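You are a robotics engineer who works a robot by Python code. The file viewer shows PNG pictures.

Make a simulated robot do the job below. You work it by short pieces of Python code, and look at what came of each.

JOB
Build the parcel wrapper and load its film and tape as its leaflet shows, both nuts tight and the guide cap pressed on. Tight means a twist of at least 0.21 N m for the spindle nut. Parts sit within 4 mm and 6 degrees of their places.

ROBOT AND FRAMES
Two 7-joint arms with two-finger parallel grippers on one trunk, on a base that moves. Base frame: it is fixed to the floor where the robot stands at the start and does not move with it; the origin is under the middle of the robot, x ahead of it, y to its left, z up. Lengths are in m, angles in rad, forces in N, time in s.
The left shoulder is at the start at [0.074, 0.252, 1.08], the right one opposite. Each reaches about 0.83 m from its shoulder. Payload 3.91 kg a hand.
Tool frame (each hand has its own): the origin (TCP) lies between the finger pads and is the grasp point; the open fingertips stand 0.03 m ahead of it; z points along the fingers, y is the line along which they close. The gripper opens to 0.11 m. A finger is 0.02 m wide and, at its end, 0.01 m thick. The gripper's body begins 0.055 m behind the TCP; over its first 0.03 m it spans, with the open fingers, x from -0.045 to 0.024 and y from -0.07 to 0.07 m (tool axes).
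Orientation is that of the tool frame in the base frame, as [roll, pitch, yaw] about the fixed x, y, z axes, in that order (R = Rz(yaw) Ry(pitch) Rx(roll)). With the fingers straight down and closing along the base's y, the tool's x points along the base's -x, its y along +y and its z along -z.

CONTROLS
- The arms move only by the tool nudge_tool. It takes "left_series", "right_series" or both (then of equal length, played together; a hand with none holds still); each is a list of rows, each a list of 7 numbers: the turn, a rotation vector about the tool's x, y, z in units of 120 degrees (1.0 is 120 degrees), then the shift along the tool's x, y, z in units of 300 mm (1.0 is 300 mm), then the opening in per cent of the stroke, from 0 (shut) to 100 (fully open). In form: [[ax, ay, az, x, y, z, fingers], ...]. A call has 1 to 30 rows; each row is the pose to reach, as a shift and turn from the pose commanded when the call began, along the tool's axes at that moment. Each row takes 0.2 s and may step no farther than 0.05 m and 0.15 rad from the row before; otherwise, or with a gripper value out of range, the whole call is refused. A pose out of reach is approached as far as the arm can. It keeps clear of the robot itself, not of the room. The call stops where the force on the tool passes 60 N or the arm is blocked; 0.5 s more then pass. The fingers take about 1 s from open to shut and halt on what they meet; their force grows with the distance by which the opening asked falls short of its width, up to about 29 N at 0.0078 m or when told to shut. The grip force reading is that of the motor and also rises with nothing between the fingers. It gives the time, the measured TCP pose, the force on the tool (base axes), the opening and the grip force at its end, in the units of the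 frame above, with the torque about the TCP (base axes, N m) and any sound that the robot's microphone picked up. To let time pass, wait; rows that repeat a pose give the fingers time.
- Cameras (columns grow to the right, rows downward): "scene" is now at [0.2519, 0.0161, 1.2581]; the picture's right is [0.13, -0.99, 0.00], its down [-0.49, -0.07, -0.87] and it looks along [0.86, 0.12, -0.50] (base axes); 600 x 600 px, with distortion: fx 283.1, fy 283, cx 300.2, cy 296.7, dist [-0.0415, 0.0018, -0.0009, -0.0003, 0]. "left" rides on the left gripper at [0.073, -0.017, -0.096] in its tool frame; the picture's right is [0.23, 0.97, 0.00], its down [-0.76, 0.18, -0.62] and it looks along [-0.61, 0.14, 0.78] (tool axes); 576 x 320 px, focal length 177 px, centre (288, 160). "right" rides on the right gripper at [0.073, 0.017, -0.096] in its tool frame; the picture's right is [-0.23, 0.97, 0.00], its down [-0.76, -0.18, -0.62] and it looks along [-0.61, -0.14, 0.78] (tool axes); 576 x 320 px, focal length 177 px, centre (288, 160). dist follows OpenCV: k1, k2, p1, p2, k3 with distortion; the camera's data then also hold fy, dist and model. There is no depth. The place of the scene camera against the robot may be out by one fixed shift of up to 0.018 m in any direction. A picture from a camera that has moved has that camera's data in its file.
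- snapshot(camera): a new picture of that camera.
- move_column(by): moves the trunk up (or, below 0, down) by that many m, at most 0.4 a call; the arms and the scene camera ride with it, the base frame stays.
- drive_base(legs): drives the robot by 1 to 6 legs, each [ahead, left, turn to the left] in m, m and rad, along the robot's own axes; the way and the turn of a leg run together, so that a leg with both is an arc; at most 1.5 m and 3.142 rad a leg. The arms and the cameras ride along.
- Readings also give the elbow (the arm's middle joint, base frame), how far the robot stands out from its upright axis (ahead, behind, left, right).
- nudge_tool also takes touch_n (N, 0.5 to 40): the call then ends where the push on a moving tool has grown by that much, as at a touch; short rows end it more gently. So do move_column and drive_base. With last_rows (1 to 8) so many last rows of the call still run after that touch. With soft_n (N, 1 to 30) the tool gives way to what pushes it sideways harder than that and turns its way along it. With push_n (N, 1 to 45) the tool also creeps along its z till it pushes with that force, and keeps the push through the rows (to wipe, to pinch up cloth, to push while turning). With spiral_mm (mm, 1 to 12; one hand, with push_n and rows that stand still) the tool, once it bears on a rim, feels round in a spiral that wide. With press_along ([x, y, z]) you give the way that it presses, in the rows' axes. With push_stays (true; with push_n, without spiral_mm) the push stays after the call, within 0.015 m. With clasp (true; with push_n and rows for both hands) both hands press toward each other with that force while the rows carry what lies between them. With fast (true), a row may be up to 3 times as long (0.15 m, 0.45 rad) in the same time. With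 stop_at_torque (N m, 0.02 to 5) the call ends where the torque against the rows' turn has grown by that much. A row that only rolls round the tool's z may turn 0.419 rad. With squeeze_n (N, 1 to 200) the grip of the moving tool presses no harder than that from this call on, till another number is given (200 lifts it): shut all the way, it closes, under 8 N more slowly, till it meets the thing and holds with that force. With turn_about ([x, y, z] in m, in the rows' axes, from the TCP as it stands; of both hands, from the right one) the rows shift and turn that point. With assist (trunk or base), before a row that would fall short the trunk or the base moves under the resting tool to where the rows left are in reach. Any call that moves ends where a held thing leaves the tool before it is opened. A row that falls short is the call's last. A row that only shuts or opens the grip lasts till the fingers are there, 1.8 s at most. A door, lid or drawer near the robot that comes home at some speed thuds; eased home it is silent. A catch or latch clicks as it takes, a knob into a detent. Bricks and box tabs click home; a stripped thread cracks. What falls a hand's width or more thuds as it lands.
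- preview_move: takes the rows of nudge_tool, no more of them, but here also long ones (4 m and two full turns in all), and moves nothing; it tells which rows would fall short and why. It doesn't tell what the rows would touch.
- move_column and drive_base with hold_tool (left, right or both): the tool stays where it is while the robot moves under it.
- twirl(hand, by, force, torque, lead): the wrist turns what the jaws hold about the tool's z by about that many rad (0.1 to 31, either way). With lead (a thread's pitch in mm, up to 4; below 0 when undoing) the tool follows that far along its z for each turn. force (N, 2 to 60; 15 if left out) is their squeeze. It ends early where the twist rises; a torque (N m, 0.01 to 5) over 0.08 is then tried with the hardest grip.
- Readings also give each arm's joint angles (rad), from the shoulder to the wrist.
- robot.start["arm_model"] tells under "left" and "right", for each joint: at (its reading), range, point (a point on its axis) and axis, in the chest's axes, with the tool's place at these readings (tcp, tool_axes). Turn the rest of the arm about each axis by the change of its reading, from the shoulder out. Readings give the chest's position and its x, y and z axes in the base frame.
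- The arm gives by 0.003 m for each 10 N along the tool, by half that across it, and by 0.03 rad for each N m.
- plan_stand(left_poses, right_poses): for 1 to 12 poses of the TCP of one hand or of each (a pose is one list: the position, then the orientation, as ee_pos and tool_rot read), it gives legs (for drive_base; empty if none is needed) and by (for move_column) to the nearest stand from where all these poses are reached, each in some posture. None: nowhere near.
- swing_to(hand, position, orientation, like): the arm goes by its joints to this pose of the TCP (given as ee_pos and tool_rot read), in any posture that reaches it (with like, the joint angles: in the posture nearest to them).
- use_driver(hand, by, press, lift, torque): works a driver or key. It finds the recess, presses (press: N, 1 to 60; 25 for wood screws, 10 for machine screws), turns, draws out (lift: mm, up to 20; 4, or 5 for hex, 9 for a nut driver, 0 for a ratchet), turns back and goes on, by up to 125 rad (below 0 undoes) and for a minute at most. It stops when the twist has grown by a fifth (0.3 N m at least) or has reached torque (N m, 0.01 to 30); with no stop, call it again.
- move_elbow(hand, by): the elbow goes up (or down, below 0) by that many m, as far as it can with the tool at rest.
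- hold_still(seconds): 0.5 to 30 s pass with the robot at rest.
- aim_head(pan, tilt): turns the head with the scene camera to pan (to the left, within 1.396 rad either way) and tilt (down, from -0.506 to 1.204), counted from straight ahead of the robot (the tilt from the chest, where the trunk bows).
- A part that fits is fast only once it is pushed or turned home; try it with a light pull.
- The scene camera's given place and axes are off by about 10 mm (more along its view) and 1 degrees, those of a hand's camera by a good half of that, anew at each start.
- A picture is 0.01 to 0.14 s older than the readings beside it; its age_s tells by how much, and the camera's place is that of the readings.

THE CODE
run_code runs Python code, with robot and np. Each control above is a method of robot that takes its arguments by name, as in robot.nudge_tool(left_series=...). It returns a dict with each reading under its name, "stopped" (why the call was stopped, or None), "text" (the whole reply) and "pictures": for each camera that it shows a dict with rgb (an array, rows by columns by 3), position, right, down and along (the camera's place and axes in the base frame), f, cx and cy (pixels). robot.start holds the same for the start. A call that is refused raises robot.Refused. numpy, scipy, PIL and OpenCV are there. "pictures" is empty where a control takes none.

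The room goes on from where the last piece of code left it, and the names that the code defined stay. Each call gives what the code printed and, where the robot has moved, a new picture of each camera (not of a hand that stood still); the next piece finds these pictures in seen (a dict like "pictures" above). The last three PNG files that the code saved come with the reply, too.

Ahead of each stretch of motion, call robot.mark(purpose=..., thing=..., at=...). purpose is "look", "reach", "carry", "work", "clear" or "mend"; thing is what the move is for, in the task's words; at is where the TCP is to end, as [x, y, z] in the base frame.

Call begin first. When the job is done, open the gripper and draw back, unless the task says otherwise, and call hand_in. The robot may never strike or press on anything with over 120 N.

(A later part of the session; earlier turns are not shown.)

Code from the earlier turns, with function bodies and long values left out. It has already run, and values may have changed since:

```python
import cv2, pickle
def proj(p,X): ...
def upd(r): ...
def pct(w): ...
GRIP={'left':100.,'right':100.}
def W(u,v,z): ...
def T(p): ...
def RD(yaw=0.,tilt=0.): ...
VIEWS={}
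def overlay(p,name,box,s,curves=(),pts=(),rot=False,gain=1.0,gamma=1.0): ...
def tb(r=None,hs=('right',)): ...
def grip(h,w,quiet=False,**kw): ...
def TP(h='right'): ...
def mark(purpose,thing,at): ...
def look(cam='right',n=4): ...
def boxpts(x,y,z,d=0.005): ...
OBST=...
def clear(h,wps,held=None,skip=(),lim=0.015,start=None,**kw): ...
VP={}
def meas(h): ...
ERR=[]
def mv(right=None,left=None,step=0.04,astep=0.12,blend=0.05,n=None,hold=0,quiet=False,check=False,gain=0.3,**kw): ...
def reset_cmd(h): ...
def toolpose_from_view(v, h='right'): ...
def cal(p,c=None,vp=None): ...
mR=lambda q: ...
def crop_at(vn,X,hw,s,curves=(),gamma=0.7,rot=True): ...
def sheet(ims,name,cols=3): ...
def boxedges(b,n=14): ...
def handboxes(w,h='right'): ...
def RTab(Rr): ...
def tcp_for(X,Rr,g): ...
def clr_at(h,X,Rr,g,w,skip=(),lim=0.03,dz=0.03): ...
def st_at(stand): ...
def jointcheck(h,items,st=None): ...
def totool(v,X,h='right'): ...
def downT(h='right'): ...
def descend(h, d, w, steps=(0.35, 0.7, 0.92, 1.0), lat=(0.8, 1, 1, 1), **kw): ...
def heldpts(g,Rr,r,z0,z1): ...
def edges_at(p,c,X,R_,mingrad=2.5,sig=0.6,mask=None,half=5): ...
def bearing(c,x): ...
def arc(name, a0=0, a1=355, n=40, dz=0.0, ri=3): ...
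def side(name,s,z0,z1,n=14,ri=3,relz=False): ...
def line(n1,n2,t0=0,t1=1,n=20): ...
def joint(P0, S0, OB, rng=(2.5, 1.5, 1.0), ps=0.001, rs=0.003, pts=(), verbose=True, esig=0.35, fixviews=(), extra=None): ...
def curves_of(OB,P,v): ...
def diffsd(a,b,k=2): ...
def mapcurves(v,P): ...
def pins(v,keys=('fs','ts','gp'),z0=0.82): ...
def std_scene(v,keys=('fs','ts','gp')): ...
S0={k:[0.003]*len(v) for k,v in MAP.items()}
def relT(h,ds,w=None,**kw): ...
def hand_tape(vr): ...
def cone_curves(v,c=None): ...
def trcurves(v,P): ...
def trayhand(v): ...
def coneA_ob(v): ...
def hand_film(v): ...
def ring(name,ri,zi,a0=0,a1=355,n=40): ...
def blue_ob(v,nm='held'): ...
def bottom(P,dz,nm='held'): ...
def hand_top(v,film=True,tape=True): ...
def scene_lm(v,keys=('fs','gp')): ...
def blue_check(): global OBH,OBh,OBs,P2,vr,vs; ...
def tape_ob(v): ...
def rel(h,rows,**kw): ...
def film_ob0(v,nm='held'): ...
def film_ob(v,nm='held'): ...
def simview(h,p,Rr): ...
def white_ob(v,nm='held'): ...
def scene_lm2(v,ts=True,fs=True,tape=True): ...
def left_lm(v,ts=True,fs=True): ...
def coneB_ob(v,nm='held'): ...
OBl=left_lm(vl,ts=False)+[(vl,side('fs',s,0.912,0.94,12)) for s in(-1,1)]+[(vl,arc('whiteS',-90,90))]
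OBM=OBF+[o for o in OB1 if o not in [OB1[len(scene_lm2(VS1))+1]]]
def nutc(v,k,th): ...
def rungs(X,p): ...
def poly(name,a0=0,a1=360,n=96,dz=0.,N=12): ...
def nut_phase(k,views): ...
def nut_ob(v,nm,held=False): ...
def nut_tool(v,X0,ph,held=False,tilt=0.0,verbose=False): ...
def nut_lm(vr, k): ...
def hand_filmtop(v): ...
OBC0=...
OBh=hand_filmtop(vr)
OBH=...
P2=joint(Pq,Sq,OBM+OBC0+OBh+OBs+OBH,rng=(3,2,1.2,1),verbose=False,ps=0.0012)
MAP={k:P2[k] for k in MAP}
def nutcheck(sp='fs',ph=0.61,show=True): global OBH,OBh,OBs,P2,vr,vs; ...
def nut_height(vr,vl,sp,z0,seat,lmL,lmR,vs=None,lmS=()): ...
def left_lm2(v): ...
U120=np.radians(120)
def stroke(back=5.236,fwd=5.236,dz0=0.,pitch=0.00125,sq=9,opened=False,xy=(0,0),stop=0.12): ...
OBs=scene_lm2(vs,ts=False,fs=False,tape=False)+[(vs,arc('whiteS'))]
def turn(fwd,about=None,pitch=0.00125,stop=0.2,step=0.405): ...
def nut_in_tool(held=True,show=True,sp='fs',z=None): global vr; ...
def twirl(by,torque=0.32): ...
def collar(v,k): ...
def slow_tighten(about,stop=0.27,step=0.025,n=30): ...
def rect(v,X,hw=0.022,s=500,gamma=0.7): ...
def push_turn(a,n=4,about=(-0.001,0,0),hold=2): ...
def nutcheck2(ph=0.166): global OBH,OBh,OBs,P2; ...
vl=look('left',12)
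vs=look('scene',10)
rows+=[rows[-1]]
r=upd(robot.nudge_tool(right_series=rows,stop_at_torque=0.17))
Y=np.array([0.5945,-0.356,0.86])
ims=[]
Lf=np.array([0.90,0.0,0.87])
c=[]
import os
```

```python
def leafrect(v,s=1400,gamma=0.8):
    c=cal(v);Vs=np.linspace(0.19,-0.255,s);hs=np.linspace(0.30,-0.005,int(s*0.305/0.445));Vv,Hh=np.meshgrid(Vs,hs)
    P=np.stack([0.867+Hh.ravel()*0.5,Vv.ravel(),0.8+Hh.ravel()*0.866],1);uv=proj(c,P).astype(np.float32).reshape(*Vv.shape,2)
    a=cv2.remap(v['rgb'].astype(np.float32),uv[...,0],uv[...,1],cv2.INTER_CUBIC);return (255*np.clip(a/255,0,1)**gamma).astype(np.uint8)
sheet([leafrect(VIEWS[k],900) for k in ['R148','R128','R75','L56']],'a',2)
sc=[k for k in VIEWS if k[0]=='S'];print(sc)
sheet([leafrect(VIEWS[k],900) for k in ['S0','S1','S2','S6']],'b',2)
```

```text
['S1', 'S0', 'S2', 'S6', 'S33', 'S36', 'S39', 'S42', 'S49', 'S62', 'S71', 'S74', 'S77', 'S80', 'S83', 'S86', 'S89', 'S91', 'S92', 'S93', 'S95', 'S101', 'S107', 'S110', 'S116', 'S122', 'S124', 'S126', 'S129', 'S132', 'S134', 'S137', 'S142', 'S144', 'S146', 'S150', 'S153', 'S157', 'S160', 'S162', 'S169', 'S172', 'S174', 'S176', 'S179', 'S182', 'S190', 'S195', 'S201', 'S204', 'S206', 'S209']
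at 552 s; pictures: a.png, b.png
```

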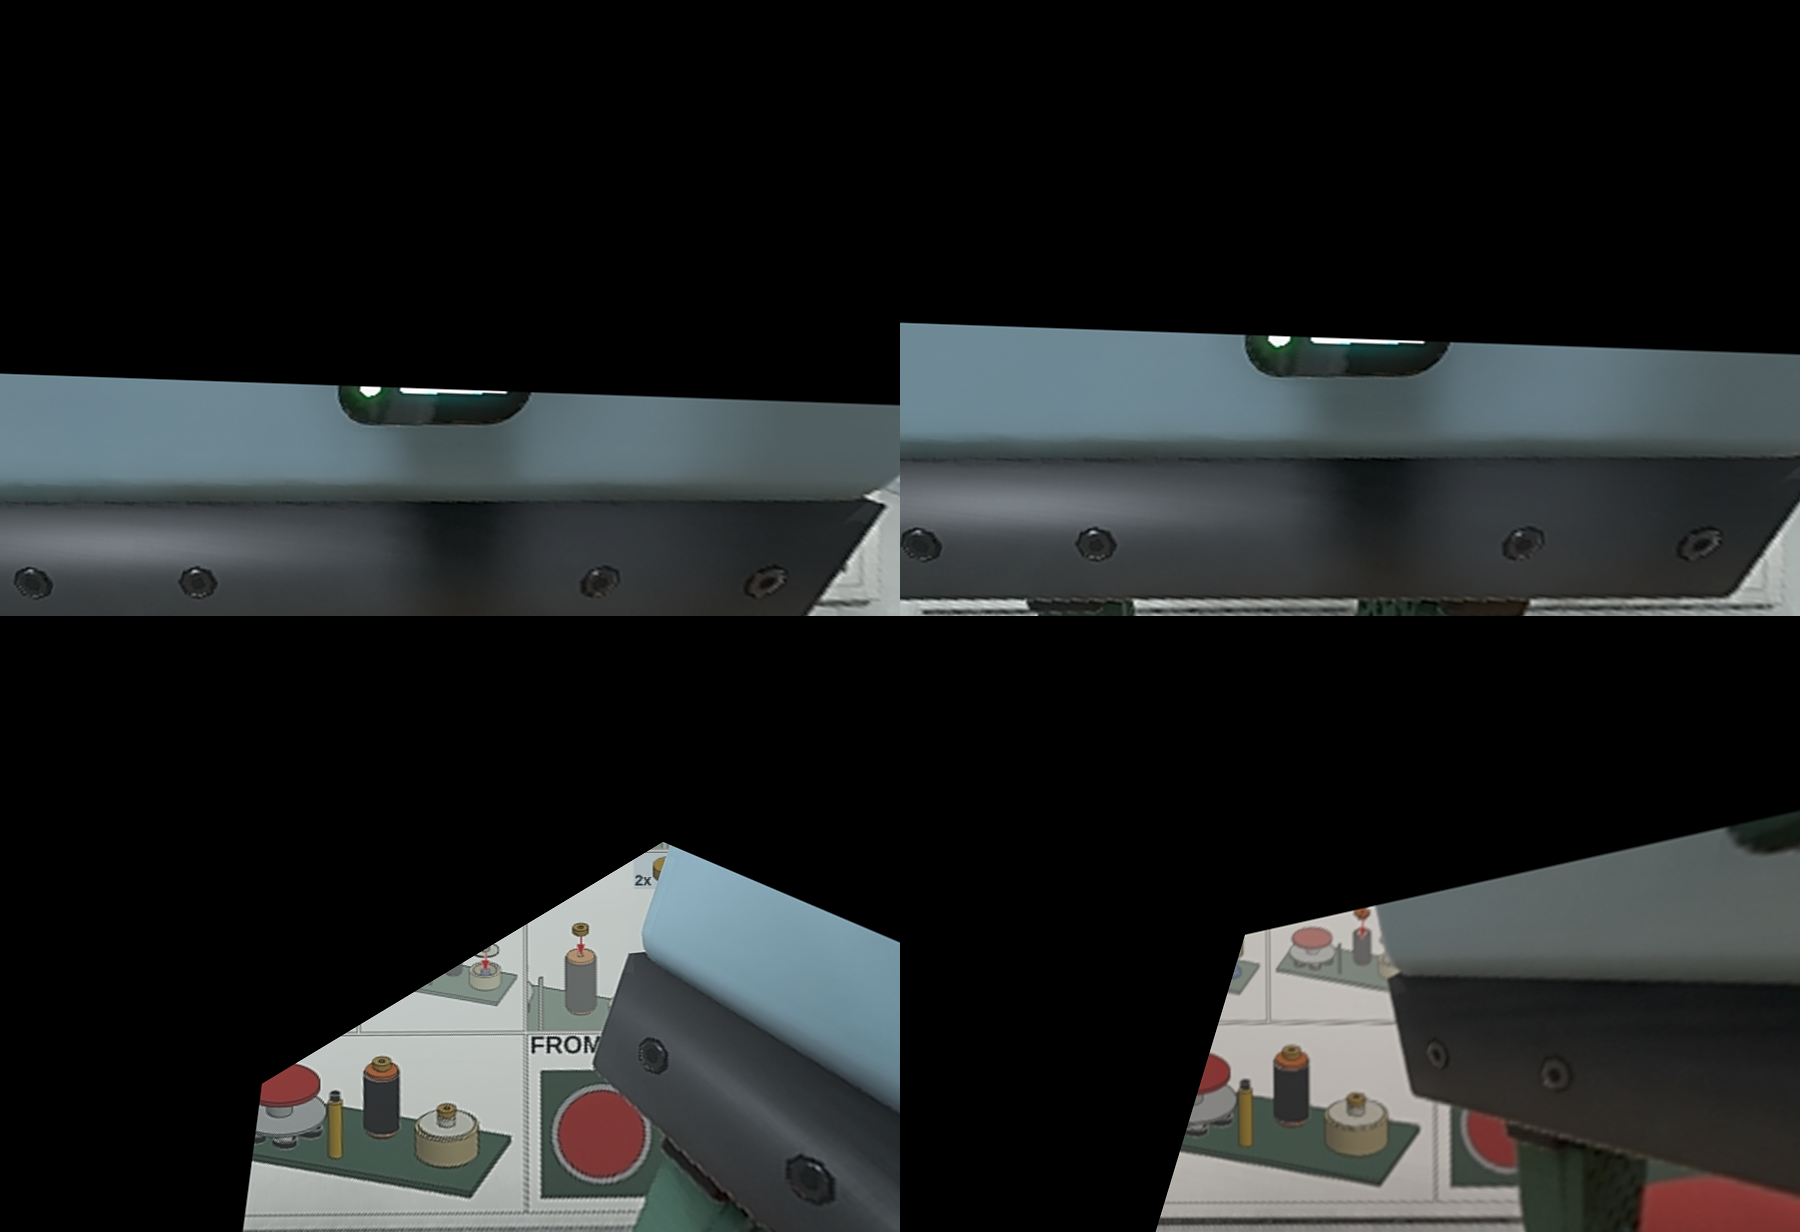

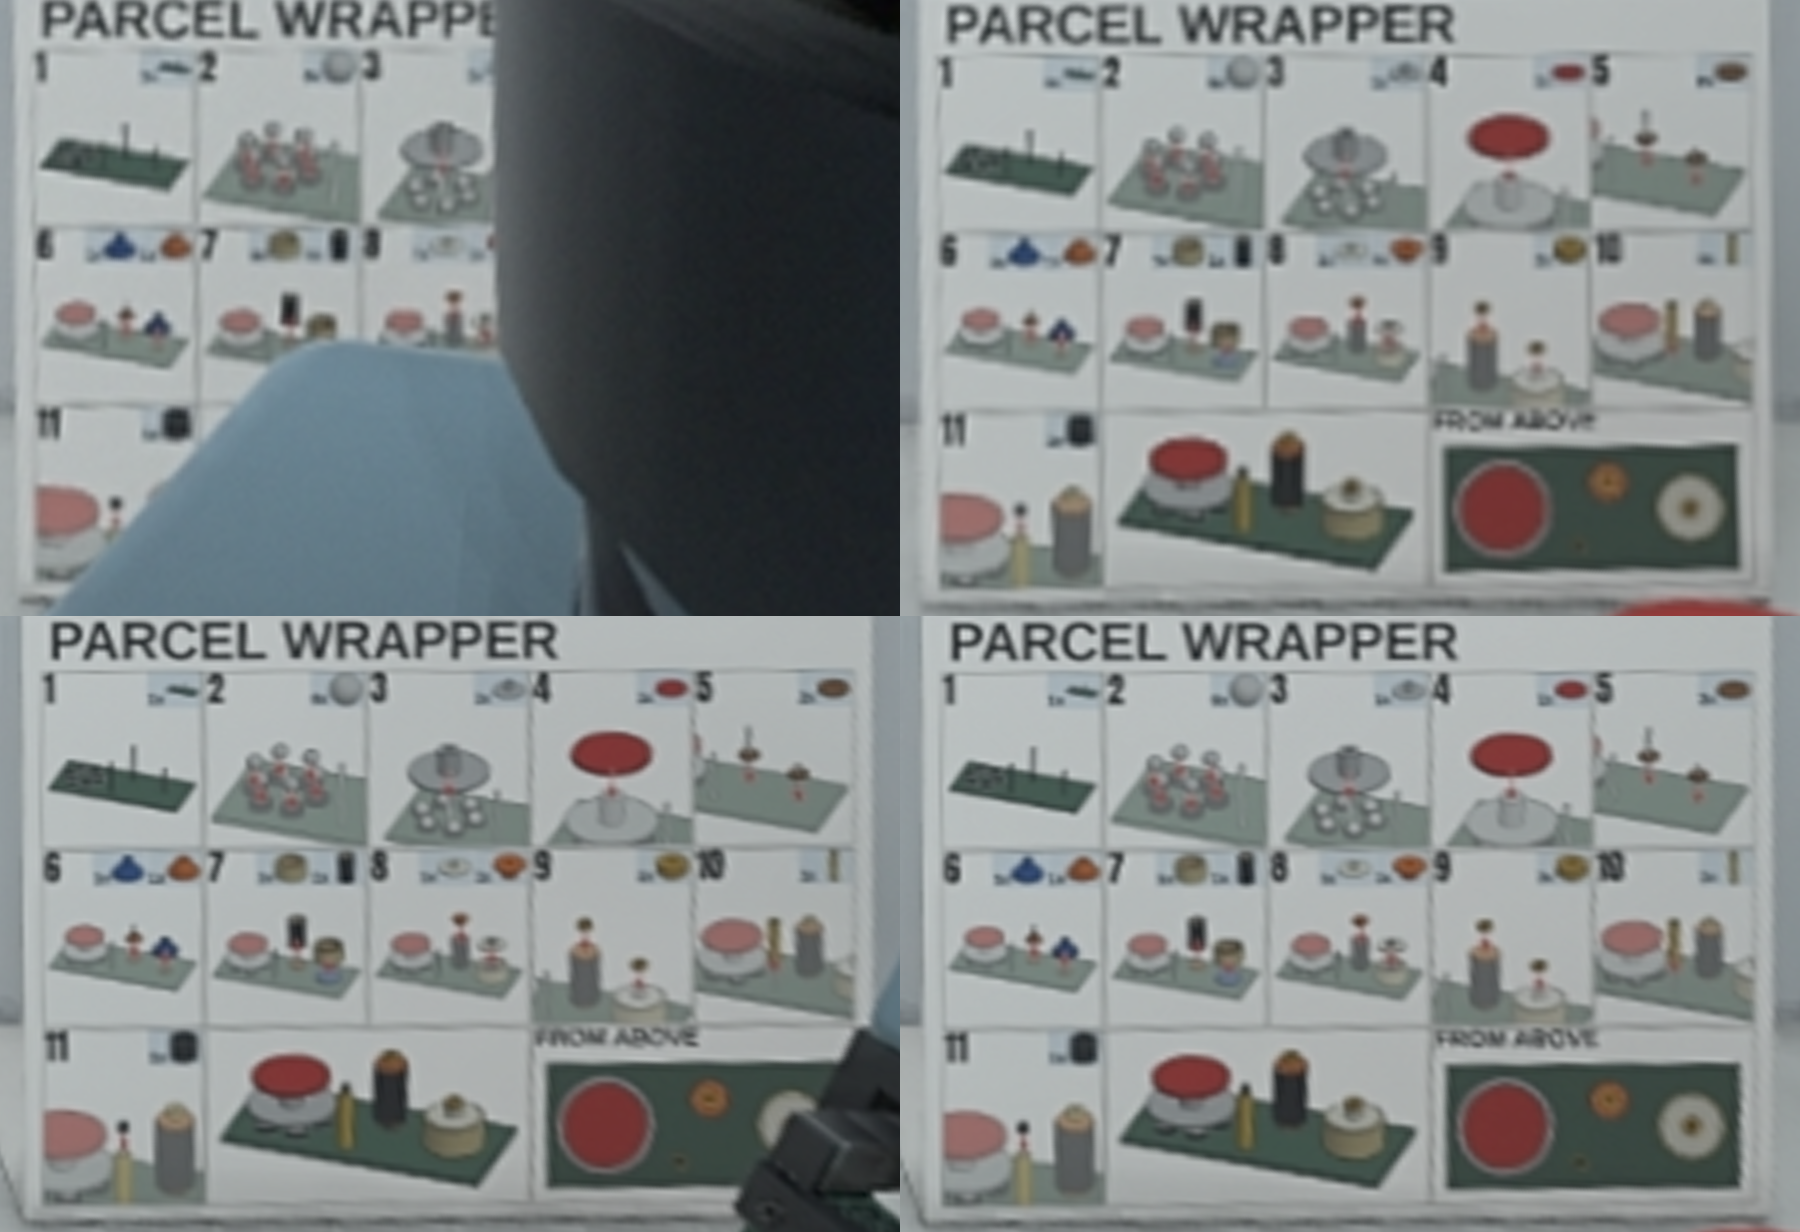

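```python
OBST['nutT']=(0.5925,0.2035,0.015,0.81,0.904)
YT=np.array([0.5945,-0.356,0.9055]);TILT=0.2
Ry=RD(-1.57,TILT);GY=np.array([0,0,0.008])   # point of the tube's axis, 0.025 under its top
Pgy=tcp_for(YT-[0,0,0.025],Ry,GY);print(Pgy)
gp=np.array(MAP['gp'][:3]);print(gp,T(vs['position']),T(vl['position']))
def sight(p,Rr,X,C,w=0.022):
    pts=np.vstack([p+RTab(Rr).apply(boxpts(*b)) for b in handboxes(w).values()]);d=(C-X)/np.linalg.norm(C-X);q=pts-X;t=np.clip(q@d,0,None)
    return np.linalg.norm(q-t[:,None]*d,axis=1).min()
for yw in(-1.57,-1.2,-0.8,-0.4,0,0.4):
    Rr=RD(yw,TILT);p=tcp_for((gp[0],gp[1],0.933+0.075),Rr,GY)
    print(yw,'sight scene',round(sight(p,Rr,gp,T(vs['position'])),3),'left',round(sight(p,Rr,gp,T(vl['position'])),3))
    jointcheck('right',[('  hover',W(*p),Rr),('  down',W(*(p-[0,0,0.121])),Rr)])
    clr_at('right',(gp[0],gp[1],0.812+0.075),Rr,GY,0.04,skip=('guide',),lim=0.04)
jointcheck('right',[('tube',W(*Pgy),Ry)])
p0=TP()
wps=[((p0[0],p0[1],0.965),None,0.044),((0.594,-0.1,0.985),RD(-1.68,0.1),0.044),((Pgy[0],Pgy[1]+0.003,0.975),Ry,0.044),((Pgy[0],Pgy[1],Pgy[2]+0.06),Ry,0.044)]
g0=GRIP['right'];GRIP['right']=pct(0.044)
clear('right',wps,lim=0.04,blend=0.035);mv(right=wps+[(tuple(Pgy),Ry,0.044)],blend=0.035,check='only');GRIP['right']=g0
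# wall check
v=VIEWS['R35'];overlay(v,'a',(0,0,300,200),4,[np.array([[u,-0.425,0.80] for u in np.linspace(0.45,0.9,40)]),np.array([[u,-0.40,0.80] for u in np.linspace(0.45,0.9,40)])],gamma=0.8)
```

```text
[ 0.5945 -0.3544  0.8883]
[0.5301 0.3709 0.923 ] [0.3185 0.3107 1.228 ] [0.5377 0.6088 1.1359]
-1.57 sight scene 0.02 left 0.035
  hover [ 2.5  -0.4  -1.56  1.37 -1.14  1.67  0.18] 0.2848 elbow [0.44 0.22 1.21] wrist [0.41 0.53 1.2 ]
  down [ 2.03 -0.4  -1.57  1.44 -1.58  1.75  0.26] 0.4473 elbow [0.46 0.22 1.08] wrist [0.41 0.53 1.08]
clearance {'filmsp': (0.0366, 'body', array([0.53 , 0.373, 0.895])), 'red': (0.039, 'fing1', array([0.53 , 0.373, 0.895])), 'filmR': (0.0349, 'body', array([0.53 , 0.373, 0.895])), 'coneB': (0.0307, 'body', array([0.53 , 0.373, 0.895])), 'nutF': (0.0261, 'body', array([0.53 , 0.373, 0.895]))}
-1.2 sight scene 0.019 left 0.032
  hover [ 2.52 -0.4  -1.56  1.41 -1.19  1.66 -0.15] 0.2225 elbow [0.44 0.22 1.22] wrist [0.4  0.53 1.2 ]
  down [ 2.03 -0.4  -1.57  1.48 -1.65  1.76 -0.07] 0.4353 elbow [0.46 0.22 1.08] wrist [0.4  0.52 1.08]
clearance {'tt': (0.0345, 'tip1', array([0.53 , 0.372, 0.895])), 'red': (0.0269, 'fing1', array([0.53 , 0.372, 0.895])), 'filmR': (0.0378, 'body', array([0.53 , 0.372, 0.895])), 'coneB': (0.0339, 'body', array([0.53 , 0.372, 0.895])), 'nutF': (0.0317, 'body', array([0.53 , 0.372, 0.895]))}
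-0.8 sight scene 0.02 left 0.035
  hover [ 2.5  -0.4  -1.53  1.45 -1.28  1.67 -0.5 ] 0.0336 elbow [0.44 0.22 1.21] wrist [0.38 0.53 1.2 ]
  down [ 2.02 -0.4  -1.57  1.53 -1.72  1.76 -0.43] 0.1451 elbow [0.46 0.22 1.08] wrist [0.38 0.52 1.08]
clearance {'tt': (0.0297, 'tip1', array([0.529, 0.372, 0.895])), 'red': (0.0203, 'fing1', array([0.529, 0.372, 0.895]))}
-0.4 sight scene 0.025 left 0.032
  hover [ 2.27 -0.4  -1.37  1.52 -1.56  1.85 -0.83] 0.0002 elbow [0.46 0.22 1.15] wrist [0.37 0.51 1.2 ]
  down [ 2.07 -0.39 -1.6   1.58 -1.73  1.69 -0.79] 0.0001 elbow [0.46 0.22 1.09] wrist [0.37 0.51 1.08]
clearance {'tt': (0.0295, 'tip1', array([0.529, 0.372, 0.895])), 'red': (0.0221, 'fing1', array([0.529, 0.372, 0.895]))}
0 sight scene 0.025 left 0.032
  hover [ 2.25 -0.36 -1.35  1.6  -1.61  1.8  -1.2 ] 0.0001 elbow [0.46 0.21 1.15] wrist [0.37 0.5  1.2 ]
  down [ 2.07 -0.35 -1.6   1.65 -1.78  1.63 -1.15] 0.0001 elbow [0.47 0.21 1.09] wrist [0.37 0.5  1.08]
clearance {'tt': (0.0303, 'tip1', array([0.529, 0.371, 0.895])), 'red': (0.0212, 'fing1', array([0.529, 0.371, 0.899]))}
0.4 sight scene 0.0 left 0.032
  hover [ 2.24 -0.32 -1.35  1.65 -1.62  1.73 -1.58] 0.0002 elbow [0.47 0.2  1.15] wrist [0.37 0.48 1.2 ]
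  down [ 2.07 -0.31 -1.6   1.7  -1.8   1.55 -1.53] 0.0002 elbow [0.48 0.19 1.09] wrist [0.37 0.48 1.08]
clearance {'tt': (0.032, 'tip1', array([0.529, 0.37 , 0.895])), 'red': (0.0289, 'fing1', array([0.529, 0.37 , 0.895])), 'filmR': (0.0379, 'body', array([0.529, 0.37 , 0.895])), 'coneB': (0.034, 'body', array([0.529, 0.37 , 0.895])), 'nutF': (0.032, 'body', array([0.529, 0.37 , 0.895]))}
tube [ 2.03  1.02 -1.55  1.31 -1.79  1.59 -1.28] 0.0001 elbow [ 0.37 -0.2   1.09] wrist [ 0.67 -0.14  1.07]
clearance {'tapesp': (0.0172, 'tip-1', array([0.593, 0.202, 0.929])), 'yellow': (0.016, 'tip1', array([ 0.594, -0.354,  0.948])), 'hubB2': (0.0311, 'tip-1', array([0.593, 0.202, 0.929])), 'tapeR': (0.0298, 'tip1', array([0.593, 0.202, 0.929])), 'whiteS': (0.0248, 'tip1', array([0.593, 0.202, 0.929])), 'whiteS2': (0.0134, 'tip-1', array([0.593, 0.202, 0.929])), 'nutT': (0.0065, 'tip-1', array([0.593, 0.202, 0.929])), 'wall': (0.0374, 'body', array([ 0.594, -0.354,  0.948]))}
18 every row is in reach
at 552 s; pictures: scene, a.png
```

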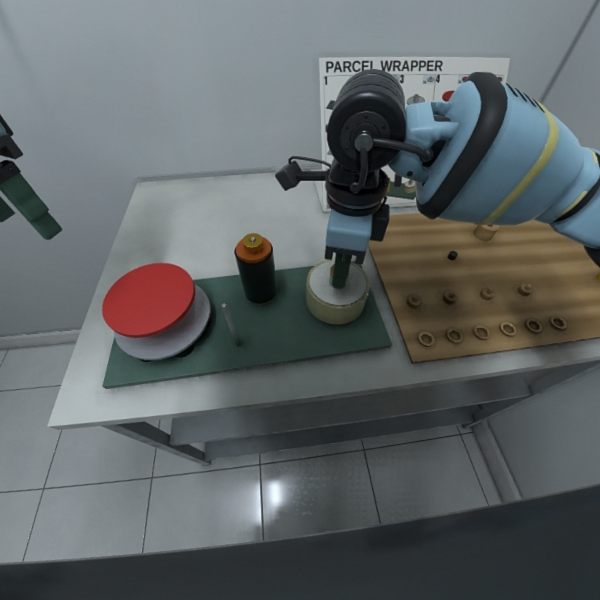

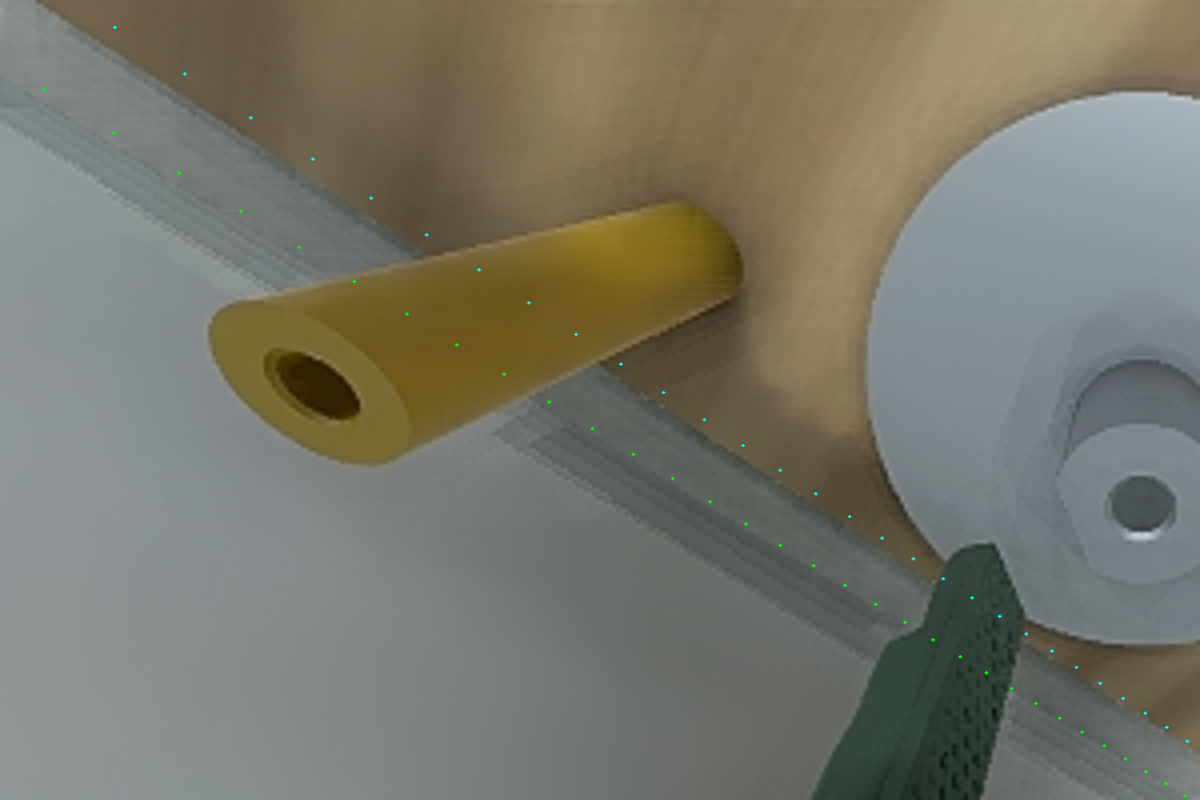

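```python
for yw in(-1.57,-0.8,-0.4,0):
    Rr=RD(yw,TILT);p=tcp_for((gp[0],gp[1],0.933+0.075),Rr,GY)
    jointcheck('right',[(f'{yw} hover',p,Rr),('  down',p-[0,0,0.121],Rr)])
jointcheck('right',[('tube',Pgy,Ry),('tube up',Pgy+[0,0,0.12],Ry)])
for t in(0.1,0.15): jointcheck('right',[('tube',Pgy,RD(-1.57,t))])
```

```text
-1.57 hover [ 2.24 -0.04 -1.42  1.49 -1.44  1.93 -0.02] 0.0 elbow [0.49 0.11 1.15] wrist [0.53 0.41 1.2 ]
  down [ 2.07 -0.03 -1.6   1.55 -1.59  1.75 -0.01] 0.0 elbow [0.5  0.1  1.09] wrist [0.53 0.41 1.08]
-0.8 hover [ 2.24 -0.   -1.4   1.62 -1.55  1.88 -0.73] 0.0 elbow [0.5  0.1  1.15] wrist [0.5 0.4 1.2]
  down [ 2.07  0.01 -1.6   1.68 -1.72  1.7  -0.69] 0.0 elbow [0.5  0.09 1.09] wrist [0.5  0.4  1.08]
-0.4 hover [ 2.24  0.03 -1.4   1.69 -1.59  1.82 -1.1 ] 0.0001 elbow [0.5  0.08 1.15] wrist [0.49 0.39 1.2 ]
  down [ 2.07  0.05 -1.6   1.75 -1.77  1.65 -1.06] 0.0001 elbow [0.5  0.08 1.09] wrist [0.49 0.39 1.08]
0 hover [ 2.24  0.08 -1.4   1.75 -1.6   1.75 -1.49] 0.0001 elbow [0.5  0.07 1.15] wrist [0.49 0.37 1.2 ]
  down [ 2.07  0.09 -1.6   1.8  -1.8   1.57 -1.44] 0.0001 elbow [0.5  0.06 1.09] wrist [0.49 0.37 1.08]
tube [ 1.99  1.26 -1.5   1.12 -1.79  1.51 -1.71] 0.0002 elbow [ 0.3  -0.24  1.09] wrist [ 0.59 -0.32  1.07]
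tube up [ 2.49  1.21 -1.85  1.06 -1.7   1.69 -1.77] 0.0002 elbow [ 0.3  -0.24  1.15] wrist [ 0.59 -0.32  1.19]
tube [ 2.01  1.24 -1.51  1.03 -1.68  1.52 -1.79] 0.0002 elbow [ 0.3  -0.24  1.09] wrist [ 0.59 -0.34  1.08]
tube [ 2.    1.25 -1.5   1.07 -1.73  1.51 -1.75] 0.0002 elbow [ 0.3  -0.24  1.09] wrist [ 0.59 -0.33  1.08]
at 552 s; pictures: none, as the robot has not moved
```

```python
p0=TP();mark('clear','tape spindle nut',(p0[0],p0[1],0.965))
r=grip('right',0.044);reset_cmd('right');p0=TP()
mark('reach','yellow guide roller',tuple(Pgy))
wps=[((p0[0],p0[1],0.972),None,0.044),((0.594,-0.1,0.985),RD(-1.68,0.1),0.044),((Pgy[0],Pgy[1]+0.003,0.978),Ry,0.044),((Pgy[0],Pgy[1],Pgy[2]+0.058),Ry,0.044)]
r=mv(right=wps,blend=0.03,check=True)
vr=look('right',10)
def tube_ob(v,nm='yel',z0=-0.097,z1=-0.004,top=True): return [(v,side(nm,s,z0,z1,20,relz=True)) for s in(-1,1)]+([(v,arc(nm,100,260,20)),(v,arc(nm,ri=4,n=20))] if top else [])+[(v,arc(nm,-70,70,16,dz=-0.1))]
Pq=dict(yel=np.array([*YT,0.011,0.0047]));Sq=dict(yel=[.003,.003,.0015,.0002,.0004]);ob=tube_ob(vr)
P=joint(Pq,Sq,ob,rng=(4,2.5,1.5,1),fixviews=(vr['name'],),verbose=False);print(P['yel'],totool(vr,P['yel'][:3]-[0,0,0.025]))
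sheet([crop_at(vr,P['yel'][:3]-[0,0,0.04],55,8,curves_of(ob,P,vr),0.7)],'b',1)
```

```text
t=552.2 stop=None
 right T[0.5928 0.2024 0.9219] rv[-0.002  0.008 -1.88 ] F[ 0.  -0.3  0.6] M[-0.01  0.   -0.01] w 0.0441 ff 0.0 elbow[ 0.47 -0.08  1.06] q7 -0.007
 * left_mean force: [0.02, 0.12, 0.09]
 * right_mean force: [-1.15, -0.67, 0.23]
t=556.1 stop=None
 right T[ 0.5937 -0.354   0.9491] rv[-0.158 -0.162 -1.566] F[ 0.3  0.7 -0.9] M[0.01 0.01 0.03] w 0.0441 ff 0.0 elbow[ 0.29 -0.24  1.1 ] q7 -1.731
[ 0.5942 -0.3558  0.9053  0.0111  0.0051] [0.0096 0.0006 0.0682]
at 556 s; pictures: scene, right, b.png
```

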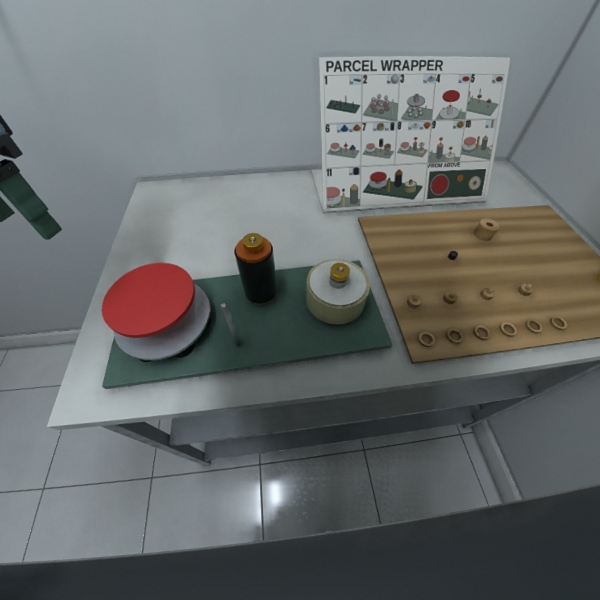

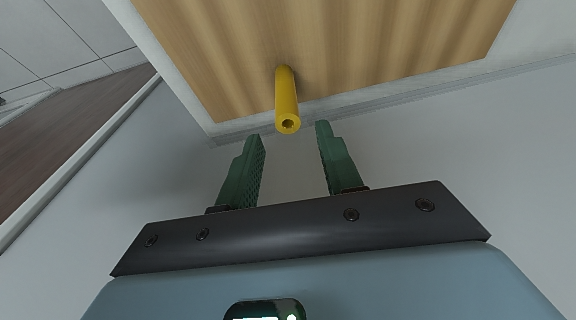

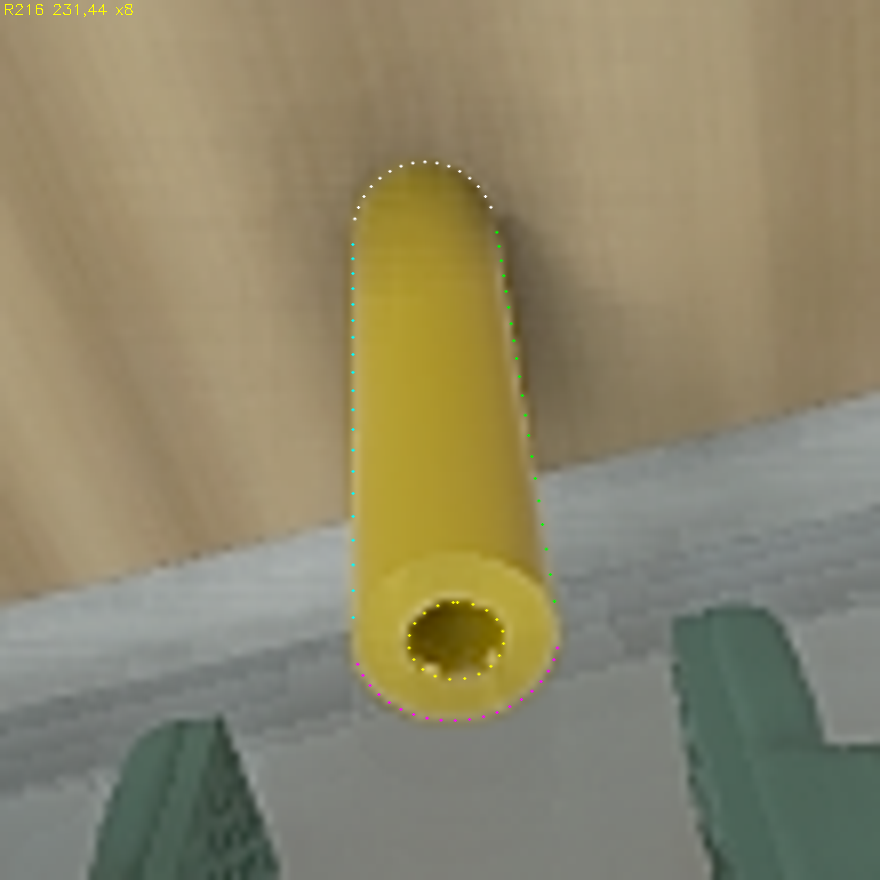

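```python
print(T(meas('right')[0]),TP(),toolpose_from_view(vr)[0],ERR[-1])
d=np.array([0.0103,0.0005,0.0595])
r=descend('right',d,0.040,steps=(0.3,0.65,0.9,1.0))
vr=look('right',10)
def tube_fit(v,X0,tilt=0.,sd=.003,z1=-0.05,verbose=False):
    Pq=dict(yel=np.array([*X0,0.0111,0.005]),yel_t=np.zeros(2));Sq=dict(yel=[sd,sd,.0015,0,0],yel_t=[tilt,tilt]);ob=tube_ob(v,z1=z1,top=False)
    P=joint(Pq,Sq,ob,rng=(4,2.5,1.5,1),fixviews=(v['name'],),verbose=verbose);return P,ob
P,ob=tube_fit(vr,YT,z1=-0.025);print(P['yel'],totool(vr,P['yel'][:3]-[0,0,0.025]))
overlay(vr,'b',(220,40,360,220),5,curves_of(ob,P,vr),gamma=0.8)
```

```text
[ 0.5938 -0.3536  0.9498] [ 0.5937 -0.354   0.9491] [ 0.5932 -0.3515  0.949 ] (array([-0.6914,  0.8125,  3.4595]), array([-3.0101, -5.4739, -4.1733]))
t=557.3 stop=None
 right T[ 0.5945 -0.356   0.8883] rv[-0.157 -0.162 -1.566] F[-0.3 -0.4 -1. ] M[ 0.    0.   -0.01] w 0.0402 ff 0.0 elbow[ 0.3  -0.24  1.08] q7 -1.709
[ 0.593  -0.3582  0.905   0.0111  0.005 ] [-0.0009 -0.0005  0.0075]
at 557 s; pictures: scene, right, b.png
```

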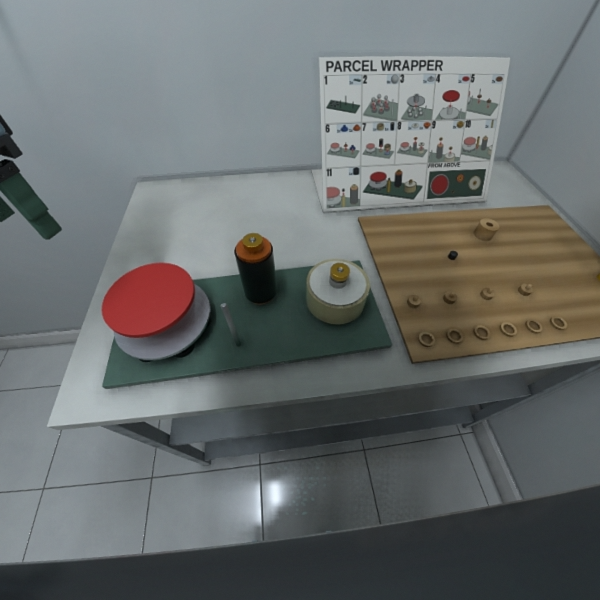

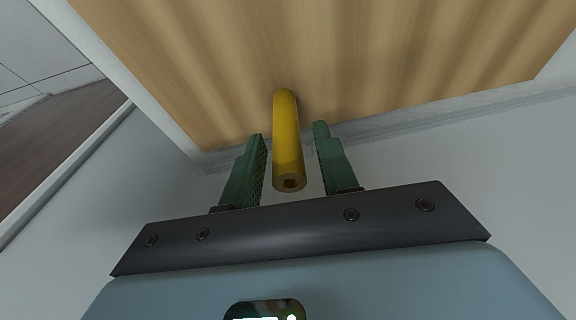

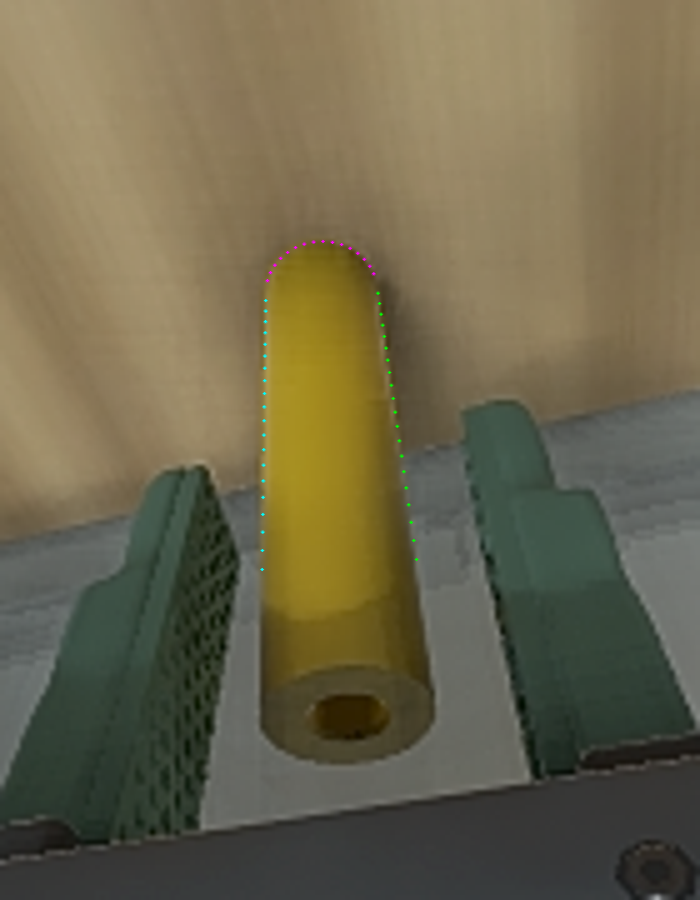

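```python
r=grip('right',0,squeeze_n=22)
vr=look('right',12)
def tube_fit2(v,X0,t0=(0,0),tilt=0.02):
    Pq=dict(yel=np.array([*X0,0.0111,0.005]),yel_t=np.array(t0,float));Sq=dict(yel=[.002,.002,.001,0,0],yel_t=[tilt,tilt])
    ob=[(v,side('yel',s,-0.097,-0.052,16,relz=True)) for s in(-1,1)]+[(v,arc('yel',130,230,16)),(v,arc('yel',-50,50,16)),(v,arc('yel',ri=4,n=20)),(v,arc('yel',-70,70,16,dz=-0.1))]
    P=joint(Pq,Sq,ob,rng=(3,2,1.2,1),fixviews=(v['name'],),verbose=False);return P,ob
P,ob=tube_fit2(vr,P['yel'][:3]);GYt=totool(vr,P['yel'][:3]);GYb=totool(vr,bottom(P,-0.1,'yel'));print(P['yel'],P['yel_t'],GYt,GYb,(GYb-GYt)/0.1)
overlay(vr,'b',(220,40,360,220),5,curves_of(ob,P,vr),gamma=0.8)
```

```text
t=558.5 stop=None
 right T[ 0.5945 -0.356   0.8883] rv[-0.157 -0.162 -1.566] F[ 0.8 -0.2  0.2] M[ 0.01 -0.04 -0.02] w 0.0213 ff 19.6 elbow[ 0.3  -0.24  1.08] q7 -1.707
 * left_mean force: [-0.12, 0.19, -0.03]
 * right_mean force: [0.07, -0.06, 0.12]
[ 0.5932 -0.3572  0.9064  0.0111  0.005 ] [-0.0018 -0.0057] [-0.006   0.     -0.0173] [ 0.0141 -0.0001  0.0806] [ 0.2015 -0.0012  0.9795]
at 559 s; pictures: scene, right, b.png
```

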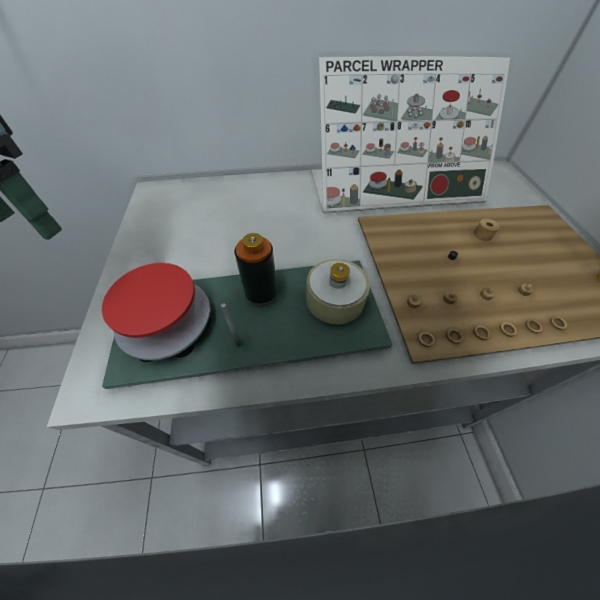

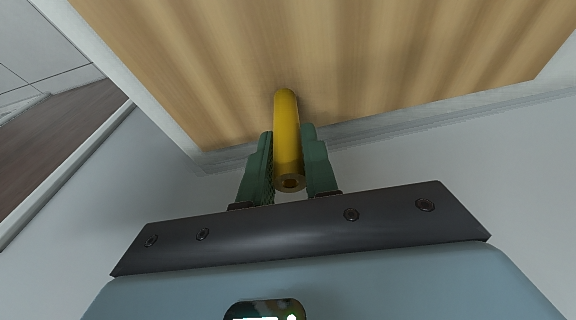

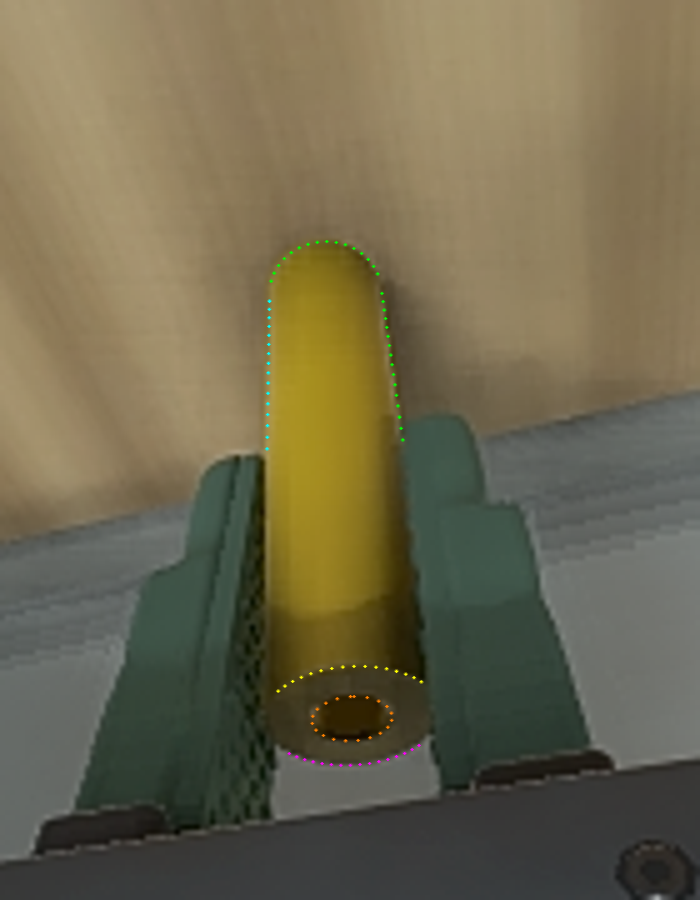

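```python
OBST.pop('yellow',None)
Rp=RD(-0.4,0.202);p0=TP()
Ph=tcp_for((gp[0],gp[1],0.933),Rp,GYb);print(Ph)
wps=[((p0[0],p0[1],0.975),None,None),((0.57,-0.1,1.035),RD(-1.2,0.202),None),((0.535,0.22,1.04),RD(-0.62,0.202),None),((Ph[0],Ph[1],Ph[2]+0.022),Rp,None),(tuple(Ph),Rp,None)]
clear('right',wps,held=heldpts(GYb,Ry,0.0112,0,0.1),lim=0.04,blend=0.05)
mark('carry','yellow guide roller',tuple(Ph-[0,0,0.121]))
r=mv(right=wps,blend=0.05,check=True)
vr=look('right',10);vs=look('scene',10);vl=look('left',10)
sheet([crop_at(vs,gp,50,6,(),0.6),crop_at(vr,gp,60,5,(),0.6),crop_at(vl,gp,50,6,(),0.6)],'b',3)
```

```text
[0.528  0.3719 1.0148]
clearance {'guide': (0.01, 'held', array([0.528, 0.372, 1.015])), 'wall': (0.0359, 'body', array([ 0.594, -0.356,  0.896])), 'table': (0.0106, 'held', array([ 0.594, -0.356,  0.896]))}
t=563.4 stop=None
 right T[0.5266 0.3717 1.0149] rv[-0.04  -0.199 -0.397] F[-0.6 -1.1 -0.7] M[ 0.02 -0.04 -0.02] w 0.0213 ff 19.9 elbow[0.49 0.08 1.19] q7 -1.101
at 563 s; pictures: scene, right, b.png
```

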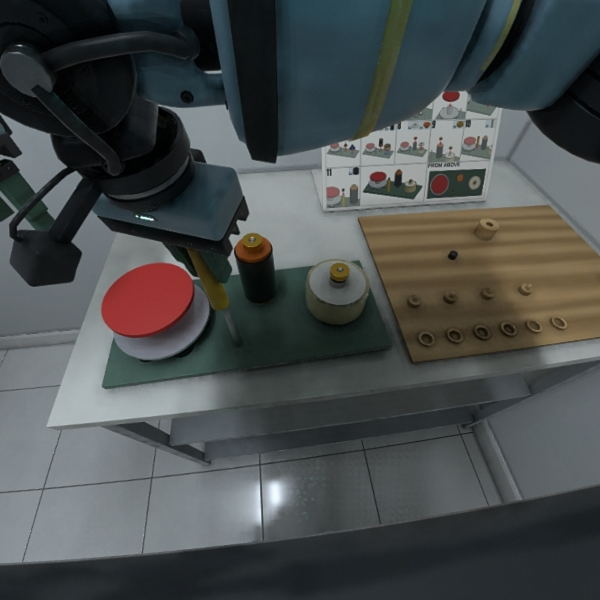

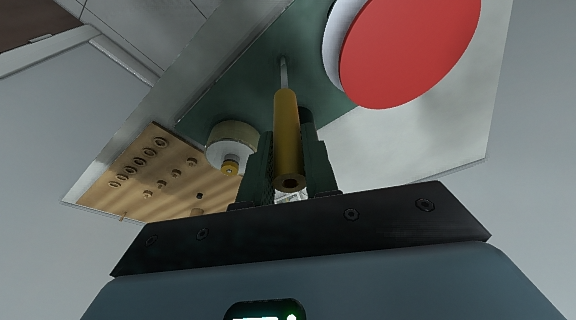

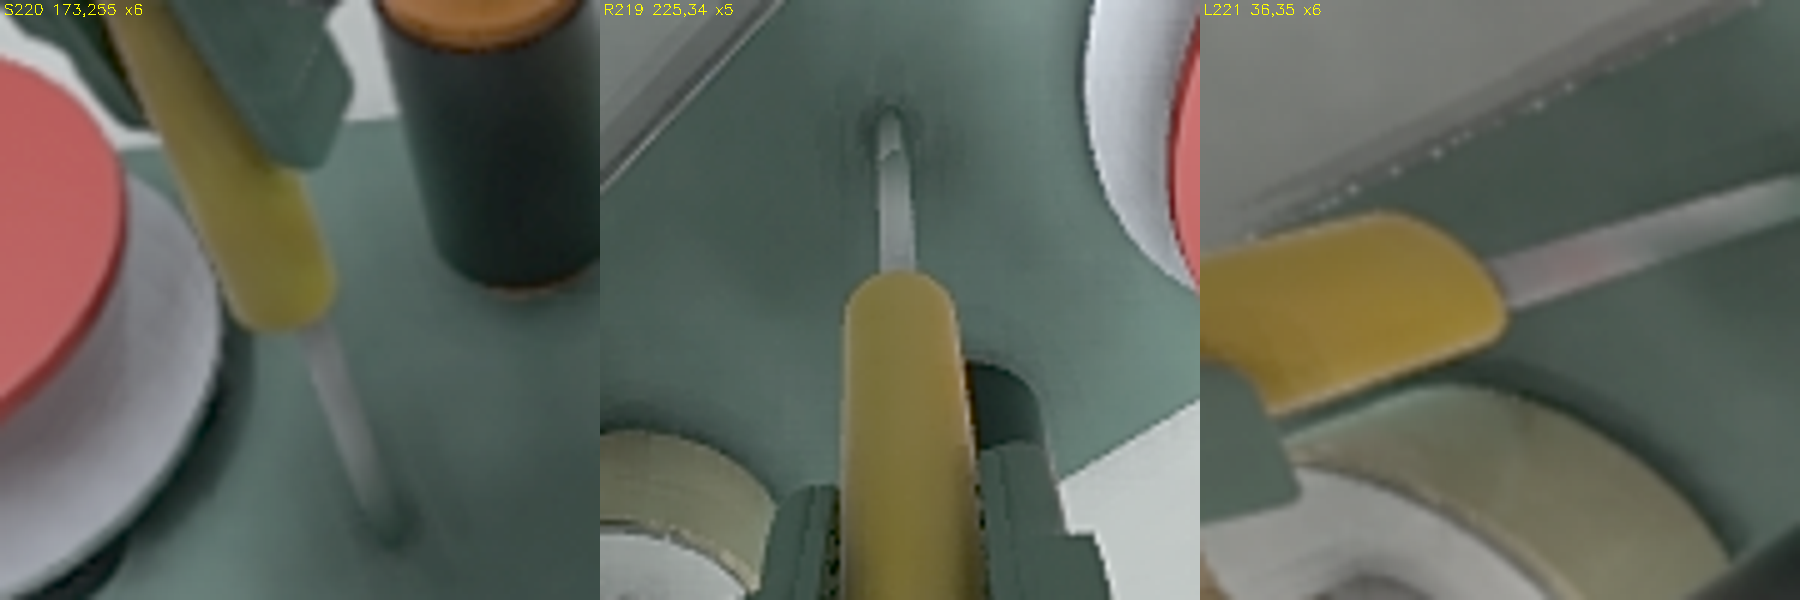

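```python
def tubecheck(zp=0.895):
    global P2,OBh,OBs,OBl,OBH
    pt,Rt=toolpose_from_view(vr);Xh=pt+Rt.apply(GYb)
    OBh=[(vr,side('gp',s,0.825,zp)) for s in(-1,1)]+[(vr,arc('red',-150,110)),(vr,line('FL','FR',0.35,0.95)),(vr,line('BL','BR',0.3,0.42))]
    OBs=[(vs,side('gp',s,0.83,zp)) for s in(-1,1)]+[(vs,arc('red',150,270)),(vs,line('BR','FR',0.4,0.97)),(vs,line('FL','BL',0.03,0.35)),(vs,arc('whiteS',-130,130)),(vs,arc('coneS',-60,60,dz=-0.006))]
    OBl=[(vl,side('gp',s,0.83,zp+0.01)) for s in(-1,1)]+[(vl,arc('red',-100,120)),(vl,line('FL','BL',0.03,0.97)),(vl,arc('tapeS',-60,20))]
    OBH=[(vr,side('held',s,0.003,0.045,16,relz=True)) for s in(-1,1)]+[(vr,arc('held',-70,70,16)),(vr,arc('held',130,230,16,dz=0.1)),(vr,arc('held',-50,50,16,dz=0.1)),(vr,arc('held',ri=4,n=20,dz=0.1))]
    OBH+=[(vs,side('held',1,0.003,0.03,12,relz=True)),(vs,side('held',-1,0.003,0.06,16,relz=True)),(vs,arc('held',-70,70,16))]+[(vl,side('held',s,0.003,0.04,16,relz=True)) for s in(-1,1)]+[(vl,arc('held',-70,70,16))]
    Pq=dict(MAP,held=np.array(list(Xh)+[0.0111,0.005]),held_t=np.zeros(2));Sq=dict(S0,held=[.002]*3+[0.0001,0],held_t=[.015,.015])
    P2=joint(Pq,Sq,OBM+OBC0+OBh+OBs+OBl+OBH,rng=(3,2,1.2,1),verbose=False,ps=0.0012);Xb=P2['held'][:3]
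    print([ (VP[v['name']]*1000).round(1) for v in(vr,vs,vl)],'pin-held',(P2['gp'][:3]-Xb).round(4),diffsd('gp','held'),totool(vr,Xb),GYb,'tilt',P2['held_t'],'meas',T(meas('right')[0]),TP())
    sheet([crop_at(vs,gp,50,6,curves_of(OBs+OBH,P2,vs),0.6),crop_at(vr,gp+[0,0,0.04],100,3,curves_of(OBh+OBH,P2,vr),0.6),crop_at(vl,gp,50,6,curves_of(OBl+OBH,P2,vl),0.6)],'b',3)
tubecheck()
```

```text
[array([-0.8,  2. , -0.7, -0.5,  2. , -1.9]), array([ 0.5, -1.4,  0. ,  1.2,  0.1,  2.4]), array([ 1.4,  0.1, -0.1, -2.9, -1.7,  2.8])] pin-held [ 0.0037 -0.002  -0.0107] [0.15 0.14] [0.0146 0.0001 0.08  ] [ 0.0141 -0.0001  0.0806] tilt [-0.0012  0.0055] meas [0.5255 0.3716 1.0145] [0.5266 0.3717 1.0149]
at 563 s; pictures: b.png
```

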